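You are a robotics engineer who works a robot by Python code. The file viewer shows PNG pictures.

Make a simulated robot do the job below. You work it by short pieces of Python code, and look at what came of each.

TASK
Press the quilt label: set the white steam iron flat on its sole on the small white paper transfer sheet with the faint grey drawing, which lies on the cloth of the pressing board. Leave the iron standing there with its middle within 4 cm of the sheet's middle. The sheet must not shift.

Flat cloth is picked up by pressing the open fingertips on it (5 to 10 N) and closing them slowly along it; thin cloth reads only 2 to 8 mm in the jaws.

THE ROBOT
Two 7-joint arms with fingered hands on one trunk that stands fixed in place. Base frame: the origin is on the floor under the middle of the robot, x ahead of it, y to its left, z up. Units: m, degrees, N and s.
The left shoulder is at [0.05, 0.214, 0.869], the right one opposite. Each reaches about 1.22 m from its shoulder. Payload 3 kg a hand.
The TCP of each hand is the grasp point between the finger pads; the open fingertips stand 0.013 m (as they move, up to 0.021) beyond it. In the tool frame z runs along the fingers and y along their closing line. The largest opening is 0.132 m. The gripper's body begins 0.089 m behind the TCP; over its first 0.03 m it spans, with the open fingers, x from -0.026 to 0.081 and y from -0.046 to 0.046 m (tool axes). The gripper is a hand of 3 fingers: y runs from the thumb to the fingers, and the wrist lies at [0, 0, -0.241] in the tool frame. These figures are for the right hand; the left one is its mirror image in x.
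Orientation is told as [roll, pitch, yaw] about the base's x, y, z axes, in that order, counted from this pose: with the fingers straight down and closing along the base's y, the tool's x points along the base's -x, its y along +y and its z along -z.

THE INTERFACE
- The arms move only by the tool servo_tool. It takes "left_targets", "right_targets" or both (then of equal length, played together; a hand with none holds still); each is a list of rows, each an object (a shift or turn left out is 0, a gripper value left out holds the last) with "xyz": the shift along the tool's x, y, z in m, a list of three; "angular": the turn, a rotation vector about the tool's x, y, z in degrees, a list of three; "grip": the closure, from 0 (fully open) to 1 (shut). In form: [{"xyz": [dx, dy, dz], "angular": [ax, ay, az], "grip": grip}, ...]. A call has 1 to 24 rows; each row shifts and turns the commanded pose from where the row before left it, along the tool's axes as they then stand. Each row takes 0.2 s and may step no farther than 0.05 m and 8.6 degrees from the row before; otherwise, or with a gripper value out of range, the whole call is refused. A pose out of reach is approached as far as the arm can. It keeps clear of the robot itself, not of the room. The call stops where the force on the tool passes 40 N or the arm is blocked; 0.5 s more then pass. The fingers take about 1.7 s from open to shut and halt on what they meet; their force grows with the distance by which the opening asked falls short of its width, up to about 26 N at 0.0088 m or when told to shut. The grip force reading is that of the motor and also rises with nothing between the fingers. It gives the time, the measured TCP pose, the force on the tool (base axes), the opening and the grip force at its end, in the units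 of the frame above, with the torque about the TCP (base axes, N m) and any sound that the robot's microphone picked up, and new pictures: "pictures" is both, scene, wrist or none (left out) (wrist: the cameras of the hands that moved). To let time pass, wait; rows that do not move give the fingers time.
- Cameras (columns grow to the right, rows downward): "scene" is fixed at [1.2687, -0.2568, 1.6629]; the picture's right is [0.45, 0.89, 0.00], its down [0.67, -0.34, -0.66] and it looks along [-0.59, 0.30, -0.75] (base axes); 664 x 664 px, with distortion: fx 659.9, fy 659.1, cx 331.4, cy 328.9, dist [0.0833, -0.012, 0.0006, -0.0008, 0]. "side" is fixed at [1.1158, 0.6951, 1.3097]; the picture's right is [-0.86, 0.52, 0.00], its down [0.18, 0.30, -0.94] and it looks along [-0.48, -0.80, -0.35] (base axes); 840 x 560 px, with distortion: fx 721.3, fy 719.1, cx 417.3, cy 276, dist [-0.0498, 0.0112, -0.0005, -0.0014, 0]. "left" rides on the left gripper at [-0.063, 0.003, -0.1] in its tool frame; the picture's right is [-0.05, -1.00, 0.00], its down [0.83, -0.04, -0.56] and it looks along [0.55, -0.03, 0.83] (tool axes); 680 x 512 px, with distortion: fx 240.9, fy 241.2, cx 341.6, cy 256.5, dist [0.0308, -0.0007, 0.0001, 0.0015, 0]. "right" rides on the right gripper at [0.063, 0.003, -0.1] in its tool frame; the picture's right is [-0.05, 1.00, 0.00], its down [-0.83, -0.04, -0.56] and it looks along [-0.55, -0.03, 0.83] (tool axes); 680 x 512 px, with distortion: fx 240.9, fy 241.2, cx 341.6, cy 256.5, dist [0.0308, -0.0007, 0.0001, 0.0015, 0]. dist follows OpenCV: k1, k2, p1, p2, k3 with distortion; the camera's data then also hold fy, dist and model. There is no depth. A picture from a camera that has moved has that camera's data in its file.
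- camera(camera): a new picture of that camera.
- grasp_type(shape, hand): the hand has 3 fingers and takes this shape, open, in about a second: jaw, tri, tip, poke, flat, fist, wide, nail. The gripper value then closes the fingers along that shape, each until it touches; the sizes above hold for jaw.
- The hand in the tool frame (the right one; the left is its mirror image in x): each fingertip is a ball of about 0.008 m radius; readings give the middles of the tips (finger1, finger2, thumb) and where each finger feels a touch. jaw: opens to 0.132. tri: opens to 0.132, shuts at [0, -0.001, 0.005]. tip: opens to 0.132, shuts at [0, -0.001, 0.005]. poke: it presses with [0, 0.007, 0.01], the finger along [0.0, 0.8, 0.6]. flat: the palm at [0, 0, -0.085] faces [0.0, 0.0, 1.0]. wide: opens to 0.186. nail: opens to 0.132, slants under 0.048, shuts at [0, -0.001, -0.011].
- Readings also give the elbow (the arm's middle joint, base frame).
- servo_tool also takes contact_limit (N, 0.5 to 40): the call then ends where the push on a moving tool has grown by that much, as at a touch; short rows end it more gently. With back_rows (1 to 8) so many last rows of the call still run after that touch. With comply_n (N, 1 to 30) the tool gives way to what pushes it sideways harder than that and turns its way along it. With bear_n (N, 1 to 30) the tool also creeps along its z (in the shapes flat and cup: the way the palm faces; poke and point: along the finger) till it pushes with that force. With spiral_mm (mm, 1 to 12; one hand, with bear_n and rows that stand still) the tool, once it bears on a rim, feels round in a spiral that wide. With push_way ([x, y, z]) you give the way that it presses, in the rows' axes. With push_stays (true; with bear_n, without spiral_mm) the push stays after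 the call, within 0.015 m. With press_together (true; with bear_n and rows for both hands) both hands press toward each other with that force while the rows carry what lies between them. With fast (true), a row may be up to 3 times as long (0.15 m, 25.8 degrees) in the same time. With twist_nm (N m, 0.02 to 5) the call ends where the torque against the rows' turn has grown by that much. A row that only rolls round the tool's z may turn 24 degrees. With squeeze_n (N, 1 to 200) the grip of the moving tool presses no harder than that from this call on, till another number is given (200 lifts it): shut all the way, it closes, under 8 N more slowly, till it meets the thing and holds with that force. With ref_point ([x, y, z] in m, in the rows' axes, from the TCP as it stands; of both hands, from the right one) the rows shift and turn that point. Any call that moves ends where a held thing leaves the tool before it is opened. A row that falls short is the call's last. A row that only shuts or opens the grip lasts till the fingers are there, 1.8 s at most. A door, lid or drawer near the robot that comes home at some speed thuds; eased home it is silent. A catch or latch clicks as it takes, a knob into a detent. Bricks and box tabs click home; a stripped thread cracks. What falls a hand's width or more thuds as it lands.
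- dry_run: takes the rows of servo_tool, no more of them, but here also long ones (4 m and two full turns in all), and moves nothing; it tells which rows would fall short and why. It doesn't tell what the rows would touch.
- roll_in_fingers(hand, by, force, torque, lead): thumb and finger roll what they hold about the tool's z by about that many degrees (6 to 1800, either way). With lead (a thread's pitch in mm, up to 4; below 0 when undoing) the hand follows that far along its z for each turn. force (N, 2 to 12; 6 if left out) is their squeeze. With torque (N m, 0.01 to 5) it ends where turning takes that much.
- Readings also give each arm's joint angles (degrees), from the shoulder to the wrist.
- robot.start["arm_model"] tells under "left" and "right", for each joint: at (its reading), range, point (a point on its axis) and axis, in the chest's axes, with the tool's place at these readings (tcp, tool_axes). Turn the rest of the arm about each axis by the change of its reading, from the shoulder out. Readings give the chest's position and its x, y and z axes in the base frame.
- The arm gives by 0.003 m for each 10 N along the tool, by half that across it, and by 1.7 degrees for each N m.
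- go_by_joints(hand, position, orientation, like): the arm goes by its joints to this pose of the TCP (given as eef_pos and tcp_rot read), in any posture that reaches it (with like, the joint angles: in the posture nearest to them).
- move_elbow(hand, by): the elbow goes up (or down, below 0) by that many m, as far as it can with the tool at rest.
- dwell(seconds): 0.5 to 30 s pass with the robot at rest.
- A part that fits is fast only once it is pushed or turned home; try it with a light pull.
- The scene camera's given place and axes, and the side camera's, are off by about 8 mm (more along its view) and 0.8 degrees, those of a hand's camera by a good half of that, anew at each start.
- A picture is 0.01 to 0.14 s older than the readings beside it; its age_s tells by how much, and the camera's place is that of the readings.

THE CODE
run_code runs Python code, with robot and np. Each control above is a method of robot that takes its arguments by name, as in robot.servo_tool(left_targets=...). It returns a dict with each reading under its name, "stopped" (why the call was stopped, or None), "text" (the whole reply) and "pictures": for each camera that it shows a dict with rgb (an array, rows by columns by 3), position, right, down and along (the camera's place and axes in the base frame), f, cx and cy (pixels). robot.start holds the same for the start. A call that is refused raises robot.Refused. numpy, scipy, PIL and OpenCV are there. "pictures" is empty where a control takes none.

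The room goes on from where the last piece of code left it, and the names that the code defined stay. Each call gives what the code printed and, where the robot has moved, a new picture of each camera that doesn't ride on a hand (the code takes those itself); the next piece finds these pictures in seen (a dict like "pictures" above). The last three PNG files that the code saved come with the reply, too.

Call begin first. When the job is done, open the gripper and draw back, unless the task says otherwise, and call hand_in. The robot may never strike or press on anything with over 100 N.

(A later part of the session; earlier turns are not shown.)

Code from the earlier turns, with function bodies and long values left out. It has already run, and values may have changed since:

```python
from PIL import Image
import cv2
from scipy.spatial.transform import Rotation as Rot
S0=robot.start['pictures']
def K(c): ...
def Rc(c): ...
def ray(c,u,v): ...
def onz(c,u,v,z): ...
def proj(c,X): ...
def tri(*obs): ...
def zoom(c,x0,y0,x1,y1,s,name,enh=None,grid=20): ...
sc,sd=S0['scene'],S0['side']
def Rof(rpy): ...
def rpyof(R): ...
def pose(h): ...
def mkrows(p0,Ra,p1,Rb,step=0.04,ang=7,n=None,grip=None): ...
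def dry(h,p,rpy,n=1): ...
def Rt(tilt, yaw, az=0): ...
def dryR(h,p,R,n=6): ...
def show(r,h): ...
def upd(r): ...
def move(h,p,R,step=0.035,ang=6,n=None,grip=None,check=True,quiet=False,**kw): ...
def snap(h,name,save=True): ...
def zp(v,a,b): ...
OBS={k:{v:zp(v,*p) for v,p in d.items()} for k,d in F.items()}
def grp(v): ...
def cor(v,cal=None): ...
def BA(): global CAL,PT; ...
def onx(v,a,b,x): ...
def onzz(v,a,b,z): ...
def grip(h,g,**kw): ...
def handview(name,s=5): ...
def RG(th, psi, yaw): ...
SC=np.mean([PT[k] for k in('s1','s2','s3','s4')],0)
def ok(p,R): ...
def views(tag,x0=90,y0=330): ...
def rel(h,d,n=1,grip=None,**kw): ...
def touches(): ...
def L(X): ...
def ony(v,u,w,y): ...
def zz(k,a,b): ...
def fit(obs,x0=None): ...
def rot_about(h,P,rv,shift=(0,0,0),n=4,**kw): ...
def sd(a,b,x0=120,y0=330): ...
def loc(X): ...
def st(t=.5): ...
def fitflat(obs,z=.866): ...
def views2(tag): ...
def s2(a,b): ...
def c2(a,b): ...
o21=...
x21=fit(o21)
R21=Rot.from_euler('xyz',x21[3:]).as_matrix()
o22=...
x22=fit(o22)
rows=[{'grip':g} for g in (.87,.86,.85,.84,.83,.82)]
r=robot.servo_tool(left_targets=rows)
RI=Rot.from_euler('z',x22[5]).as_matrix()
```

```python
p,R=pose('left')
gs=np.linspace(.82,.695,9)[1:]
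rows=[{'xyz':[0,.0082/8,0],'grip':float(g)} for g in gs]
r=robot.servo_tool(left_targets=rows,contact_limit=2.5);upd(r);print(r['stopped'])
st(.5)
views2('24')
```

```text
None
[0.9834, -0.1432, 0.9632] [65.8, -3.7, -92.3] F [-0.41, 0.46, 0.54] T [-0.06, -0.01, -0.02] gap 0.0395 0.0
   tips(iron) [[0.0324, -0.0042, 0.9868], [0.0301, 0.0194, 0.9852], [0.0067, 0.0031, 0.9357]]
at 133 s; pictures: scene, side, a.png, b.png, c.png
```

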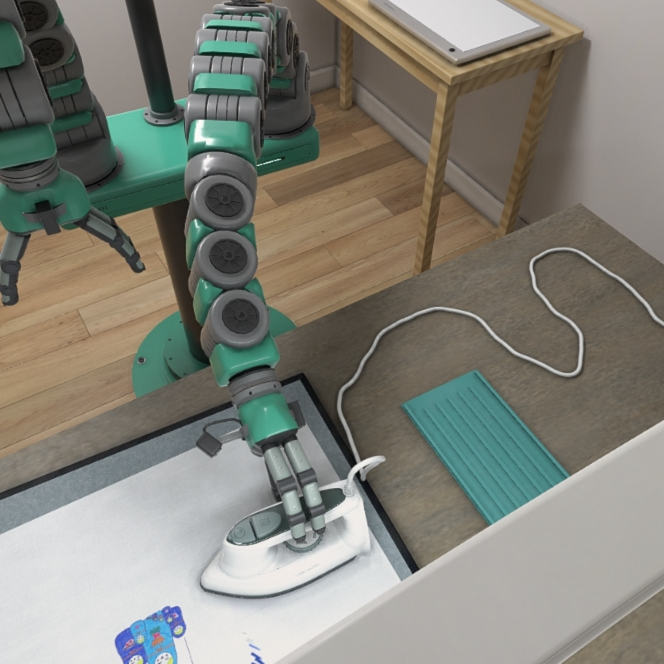

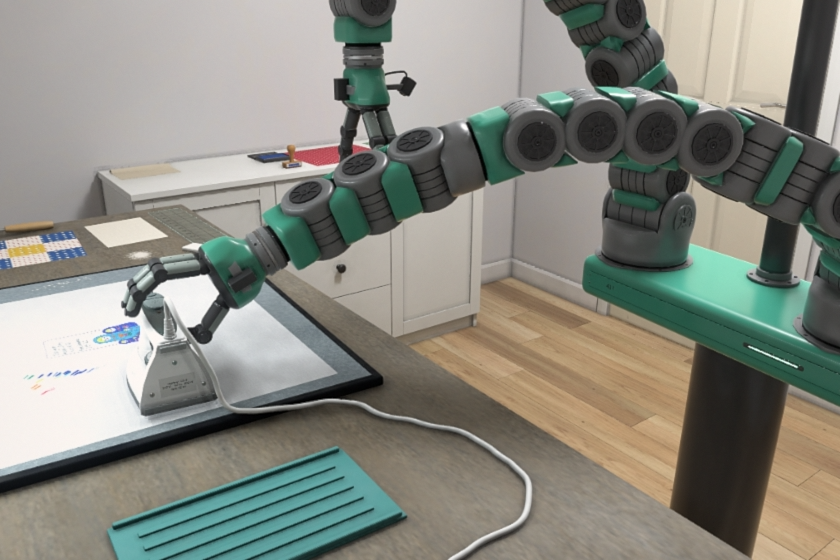

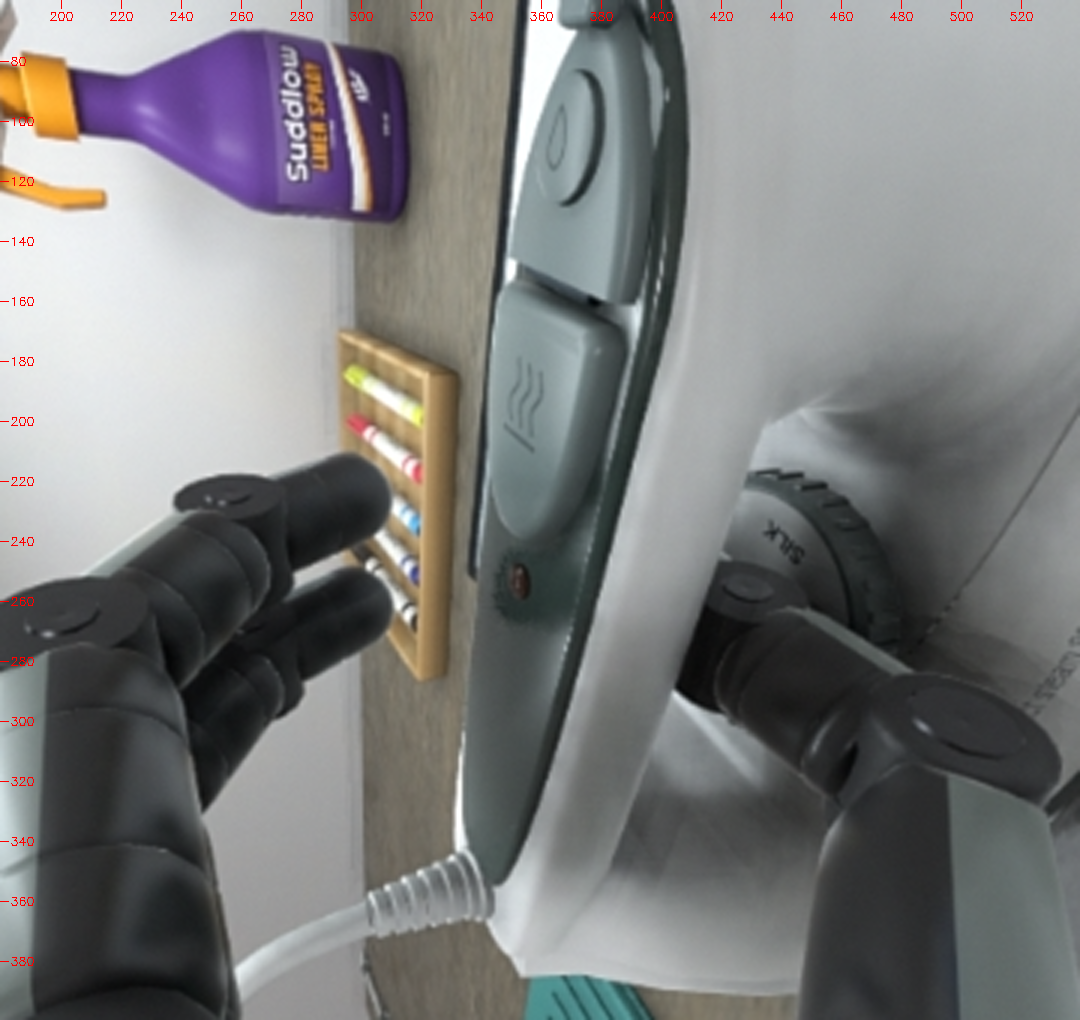

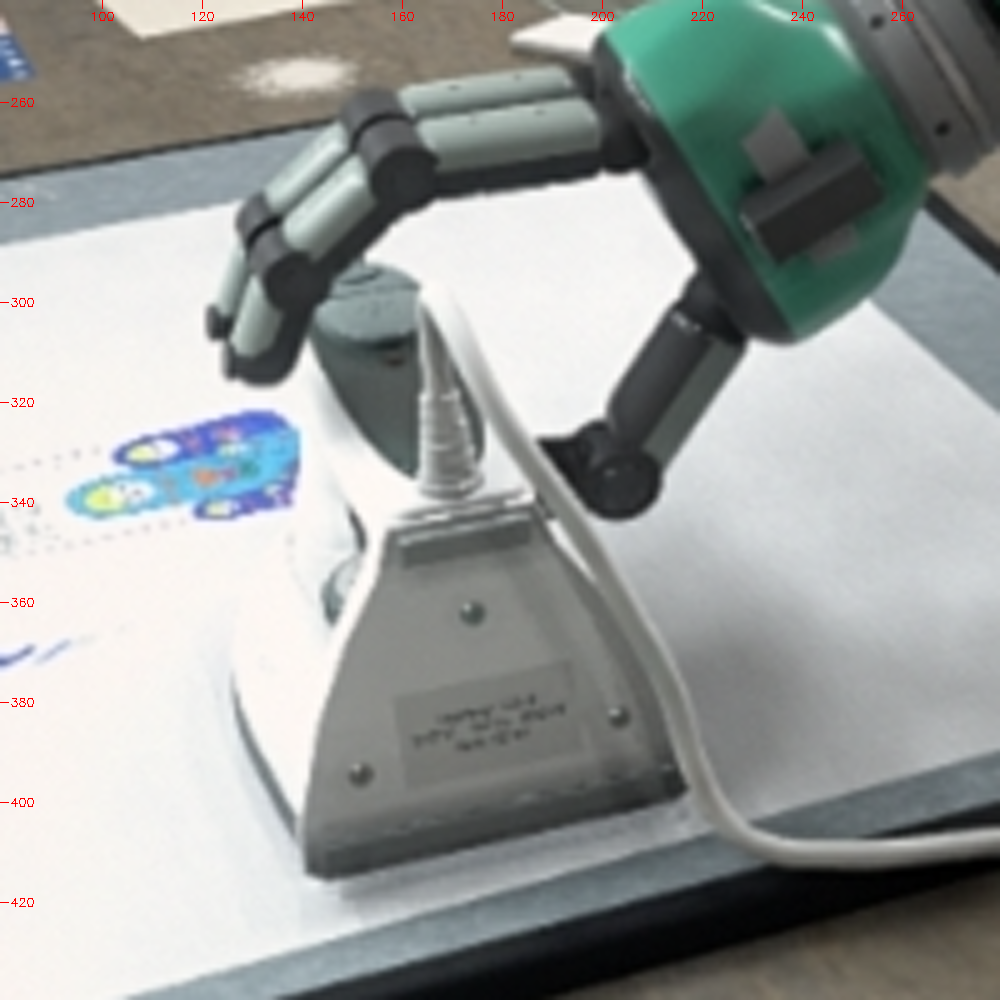

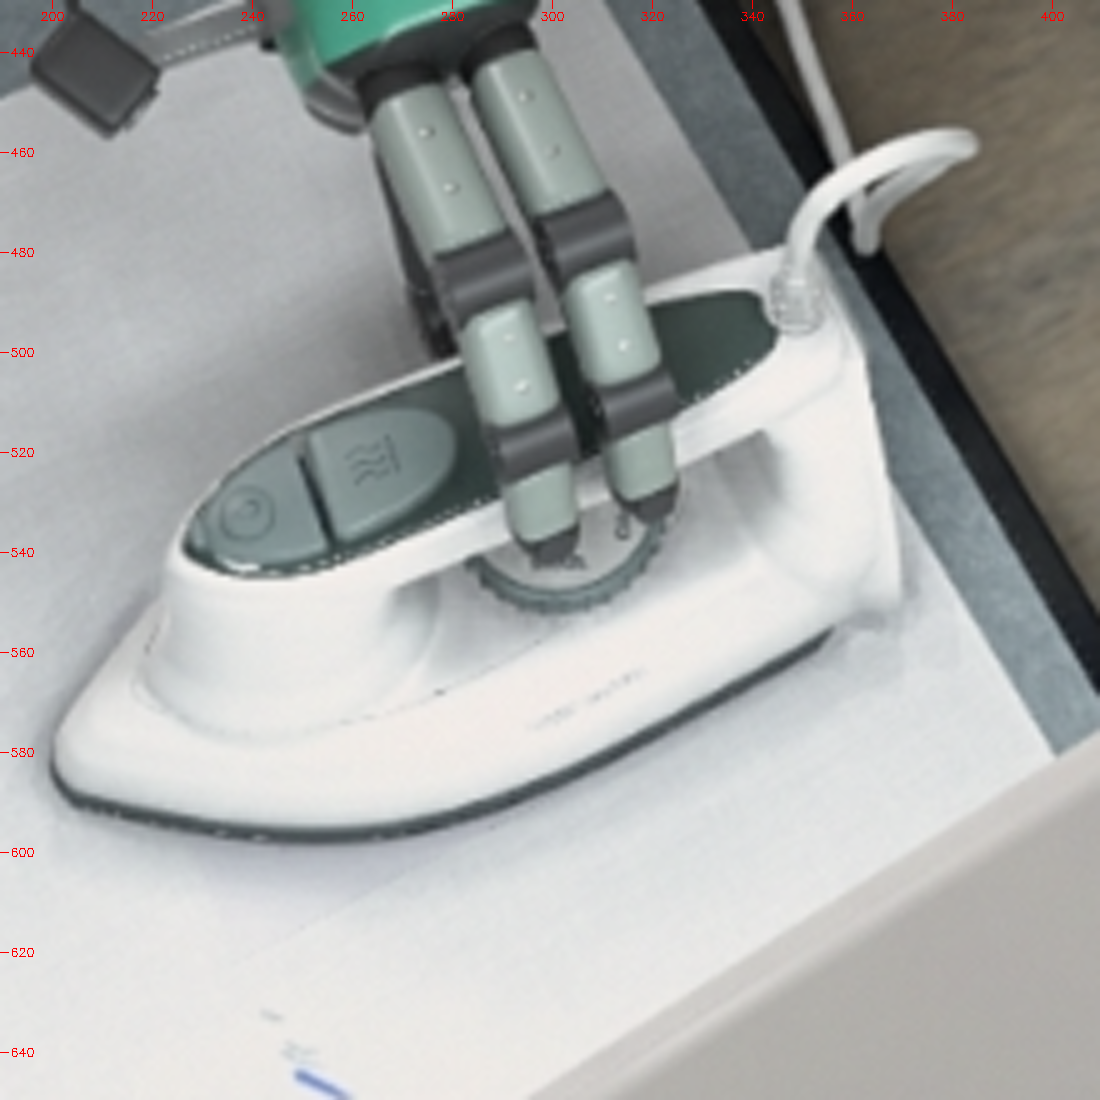

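```python
r=rel('left',RI@[-.008,0,-.0015],4,contact_limit=2)
if not r['stopped']: r=rel('left',RI@[-.066,0,0],22,contact_limit=2)
st(.5)
views2('25')
```

```text
[0.9098, -0.1383, 0.9616] [66.1, -3.8, -92.2] F [-0.08, -0.38, -0.39] T [-0.03, 0.02, 0.02] gap 0.0395 0.2
   tips(iron) [[-0.0414, -0.0059, 0.9853], [-0.0438, 0.0178, 0.9837], [-0.0669, 0.0013, 0.934]]
at 140 s; pictures: scene, side, a.png, b.png, c.png
```

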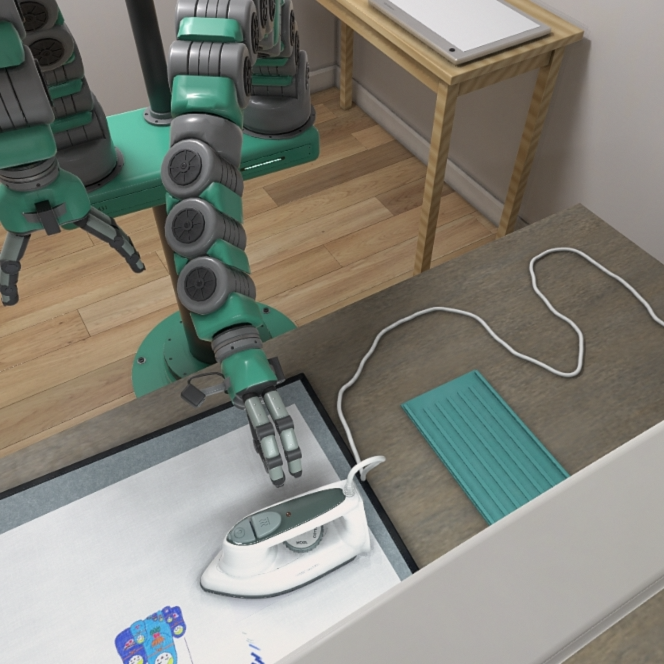

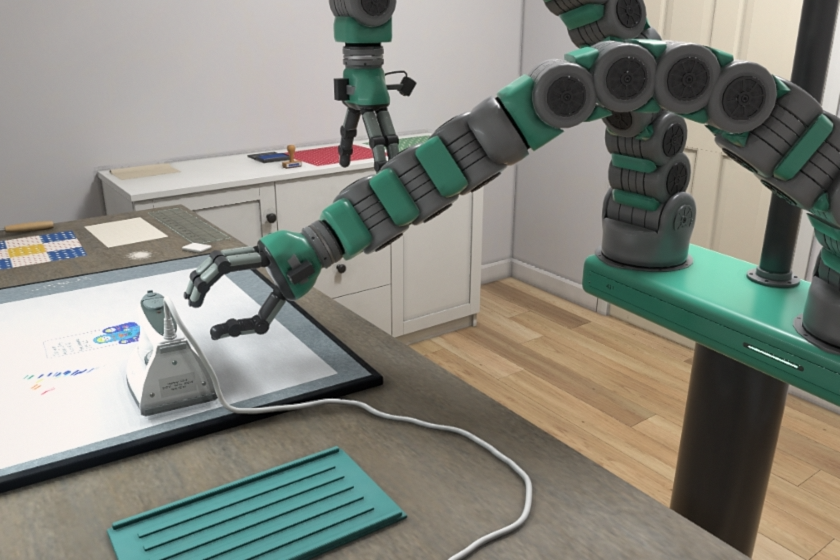

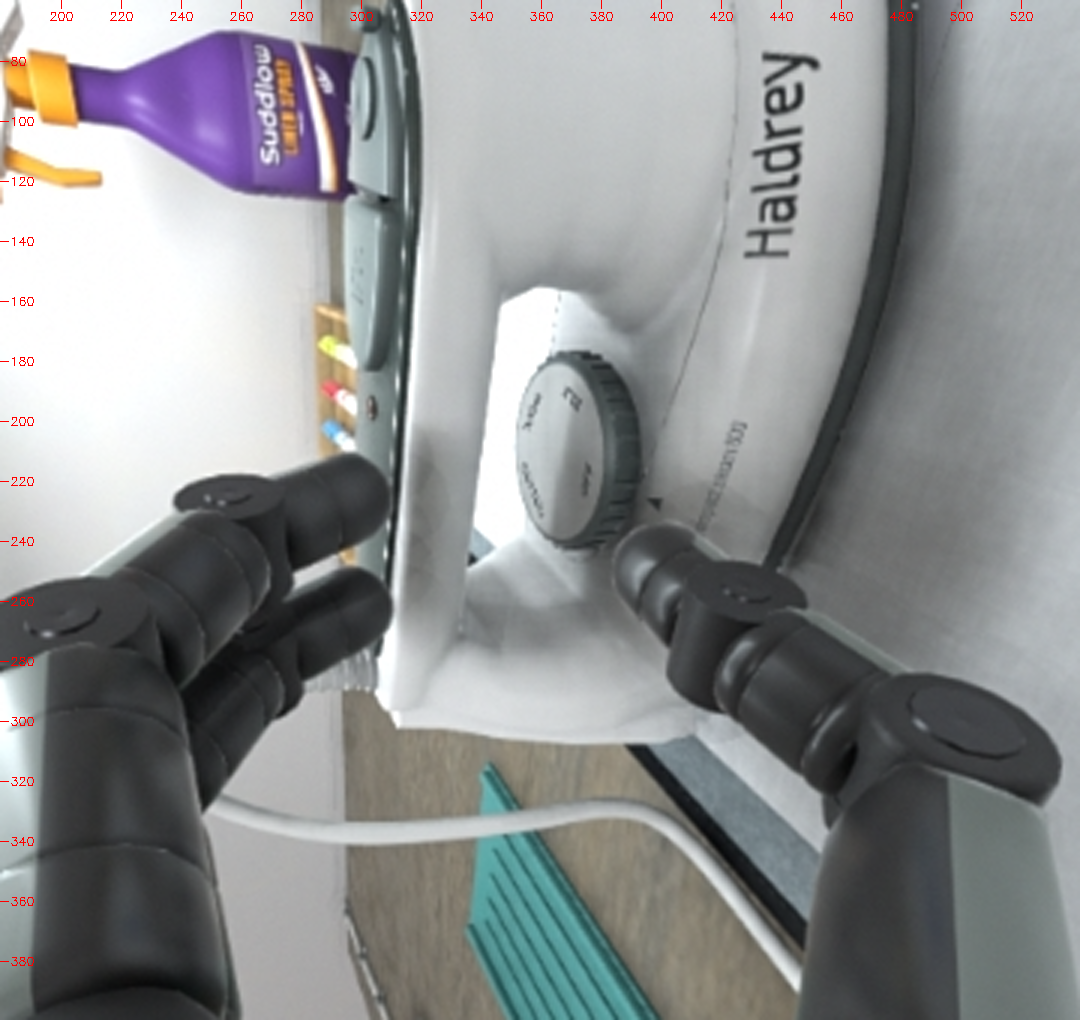

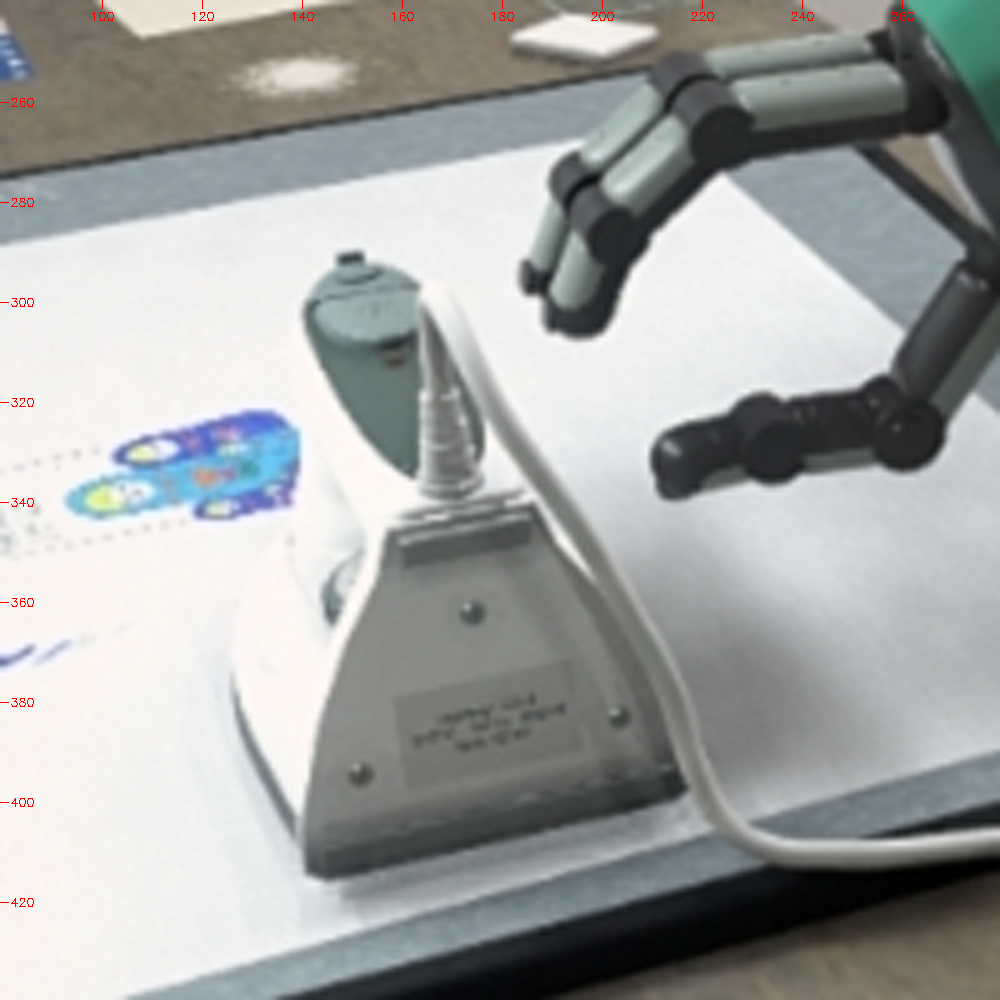

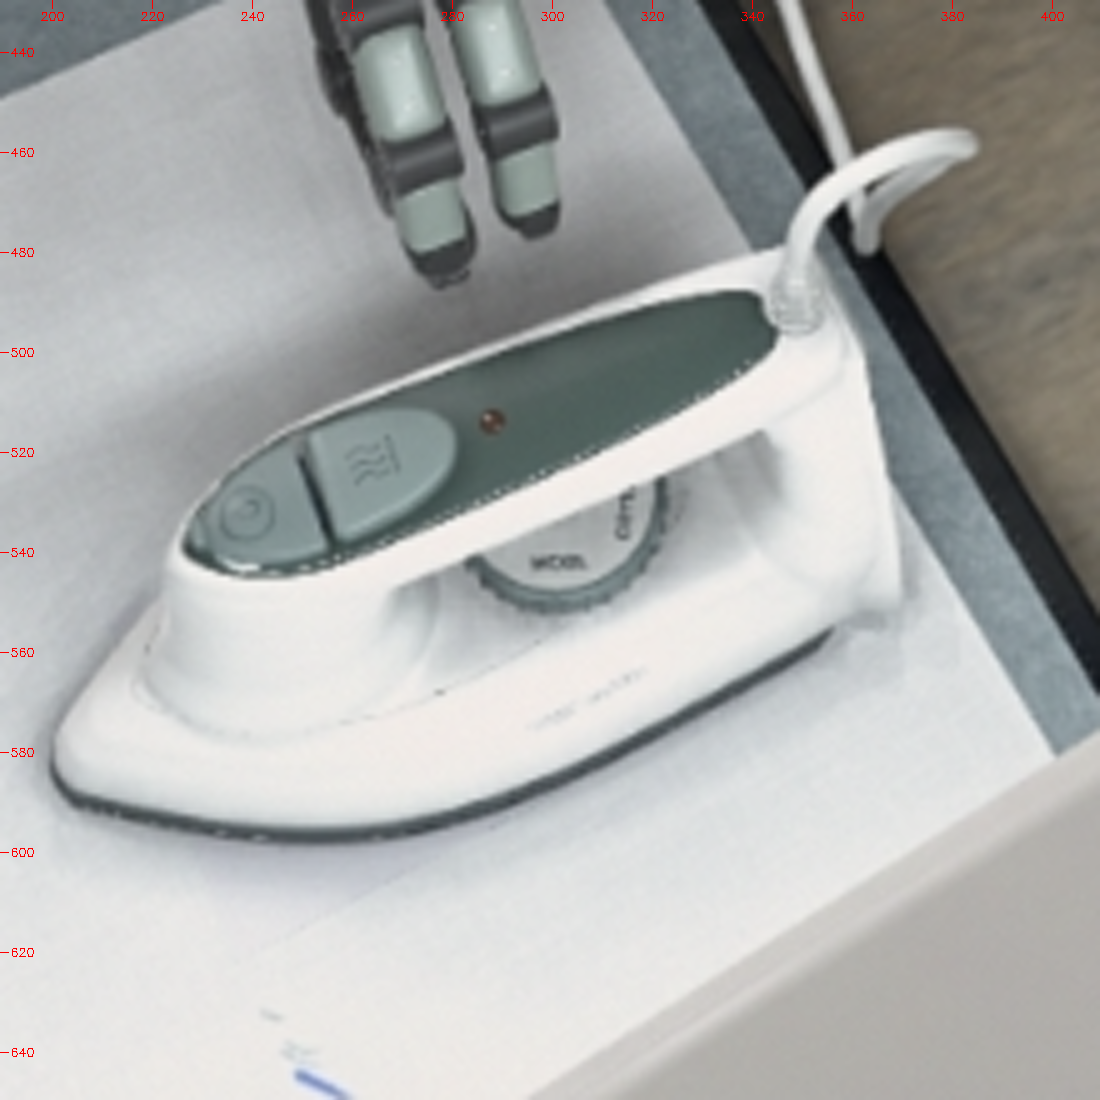

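```python
p,R=pose('left')
move('left',p+[-.06,0,.07],R,step=.015)
move('left',[.72,.05,1.14],RG(50,0,0),step=.025,grip=0.)
st(2)
snap('scene','scF',False);snap('side','sdF',False)
def avg(cam,n=4): return np.mean([robot.camera(camera=cam)['pictures'][cam]['rgb'].astype(float) for _ in range(n)],0)
def chroma(im,box,s,marks):
    x0,y0,x1,y1=box;im=im[y0:y1,x0:x1].astype(np.float32)
    d=cv2.GaussianBlur((im[...,2]+im[...,0])/2-im[...,1],(0,0),1.0)
    g=im.mean(2);hp=cv2.GaussianBlur(g,(0,0),.7)-cv2.GaussianBlur(g,(0,0),5)
    out=[]
    for a in (np.clip((d-np.median(d))*25+110,0,255),np.clip(hp*18+128,0,255)):
        a=cv2.cvtColor(cv2.resize(a.astype(np.uint8),None,fx=s,fy=s,interpolation=cv2.INTER_CUBIC),cv2.COLOR_GRAY2RGB)
        for u,v in marks: cv2.circle(a,(int((u-x0+.5)*s),int((v-y0+.5)*s)),4,(255,0,0),1)
        out.append(a)
    return np.hstack(out)
mk=[OBS[k]['sc'] for k in('s1','s2','s3','s4')]
Image.fromarray(np.vstack([chroma(sc['rgb'],(190,485,385,645),3,mk),chroma(avg('scene'),(190,485,385,645),3,mk)])).save('a.png')
mk=[OBS[k]['sd'] for k in('s1','s2','s3','s4')]
Image.fromarray(np.vstack([chroma(sd0:=S0['side']['rgb'],(100,335,230,430),4,mk),chroma(avg('side'),(100,335,230,430),4,mk)])).save('b.png')
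xF=fit([('sdF','scT',s2(472,613)),('sdF','scR',s2(619,717)),('sdF','scL',s2(360,774)),('sdF','led',s2(394,357)),('sdF','nub',s2(350,258)),('scF','tip',c2(52,775)),('scF','darkend',c2(777,328)),('scF','led',c2(491,421))],x0=x22)
RF=Rot.from_euler('xyz',xF[3:]).as_matrix()
for y in (-.023,-.015,.003): print(y,np.linalg.norm((xF[:3]+RF@[0,y,0]-SC)[:2]).round(4))
```

```text
stop None t 141.7
  eef_pos [0.8494, -0.1386, 1.0316];  tcp_rot [66.1, -3.8, -92.3];  ft_force [0.1, 0.7, -0.6];  torque [-0.01, 0.0, -0.02];  finger_gap 0.0395;  finger_force 0.1;  joint angles [-33.0, 14.3, -0.1, 20.3, 75.2, -9.2, -56.5];
stop None t 144.4
  eef_pos [0.7199, 0.0524, 1.1388];  tcp_rot [50.1, -0.1, -89.9];  ft_force [1.2, -0.4, 0.2];  torque [0.06, 0.01, -0.02];  finger_gap 0.132;  finger_force 0.1;  joint angles [-37.4, 2.9, 17.4, 24.4, 97.0, -14.7, -111.9];
[0.7202, 0.0507, 1.1388] [50.0, -0.2, -89.8] F [-0.03, 0.02, -0.14] T [0.03, -0.01, 0.03] gap 0.132 0.2
   tips(iron) [[-0.212, 0.1675, 1.1921], [-0.214, 0.1918, 1.1919], [-0.3089, 0.1695, 1.0786]]
origin [ 0.9671 -0.1458  0.8717] pitch(x),roll(y),yaw [ 0.1  0.1 -5.4] res [0.5 0.3 0.4 0.2 1.7 1.1 1.  1.1]
-0.023 0.01
-0.015 0.004
0.003 0.0172
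at 146 s; pictures: scene, side, a.png, b.png
```

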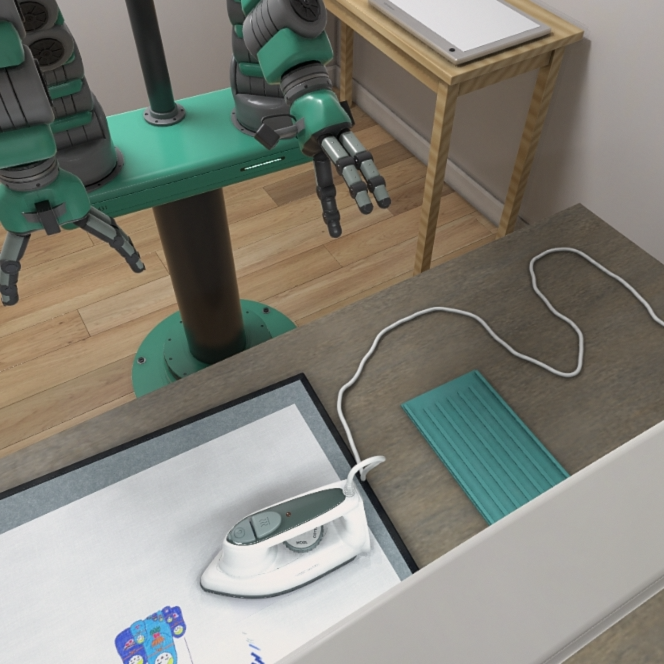

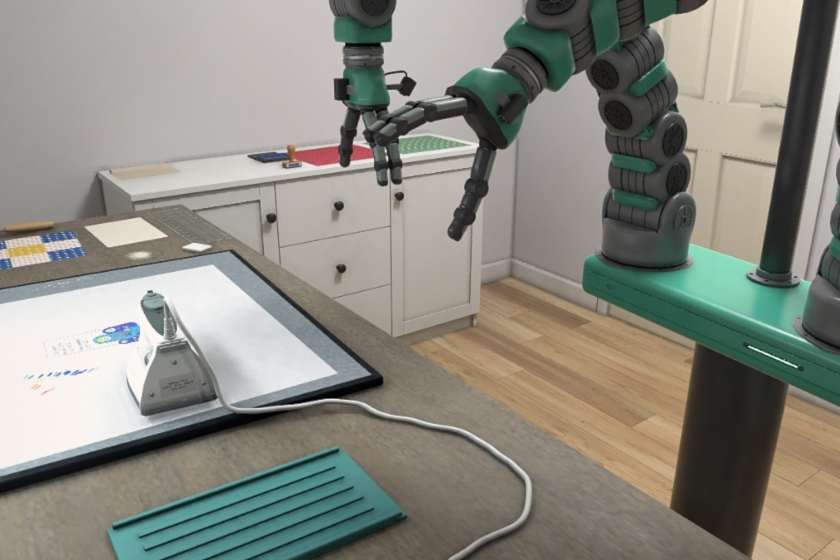

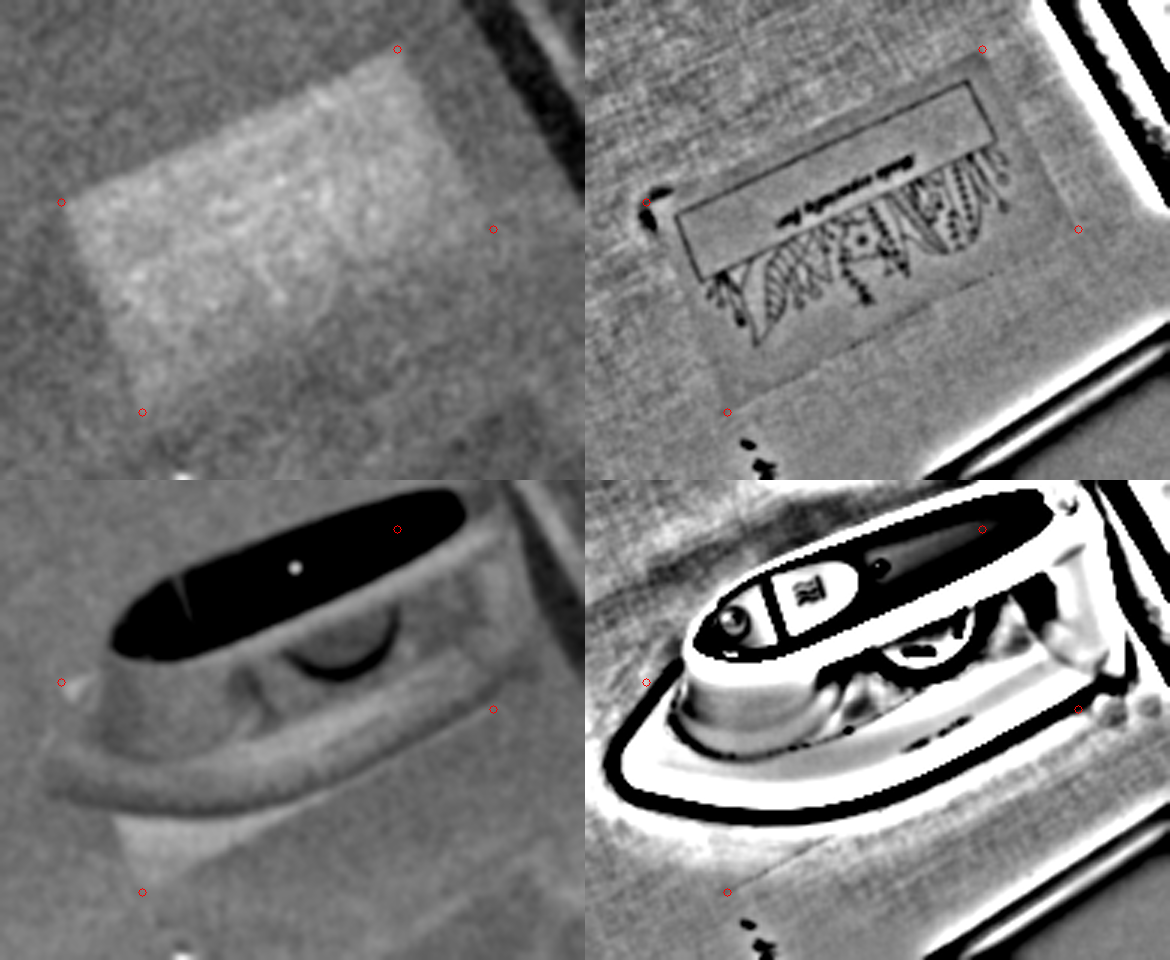

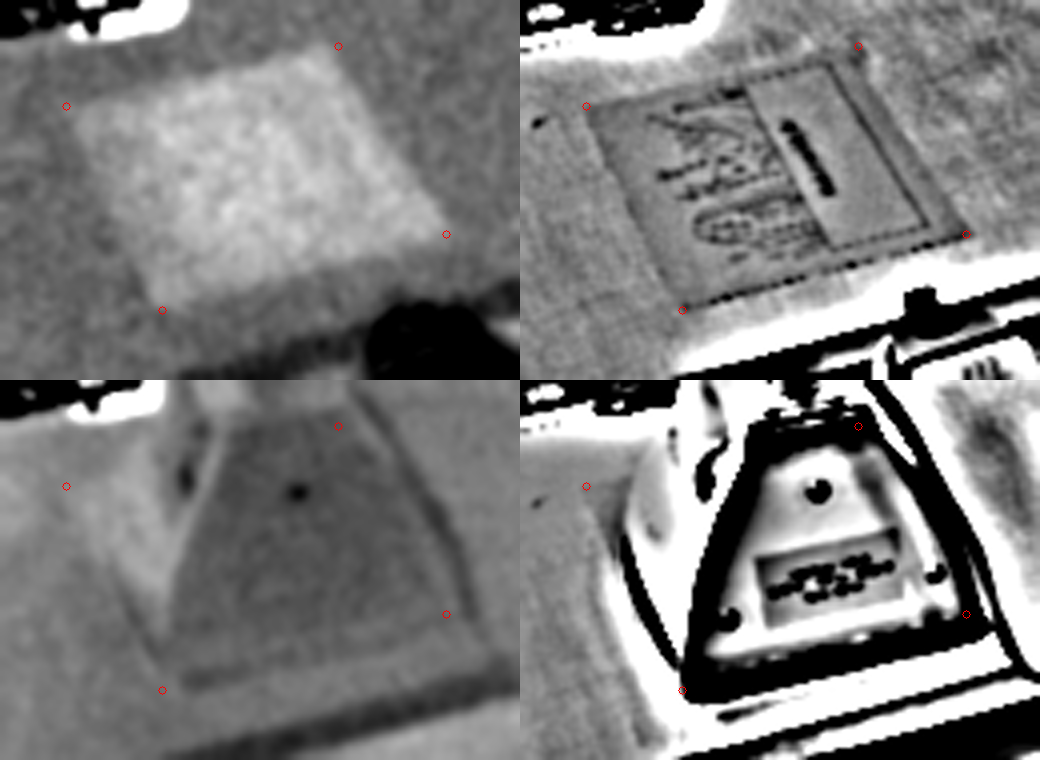

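Request:
hand_in()

```text
Handed in.
```

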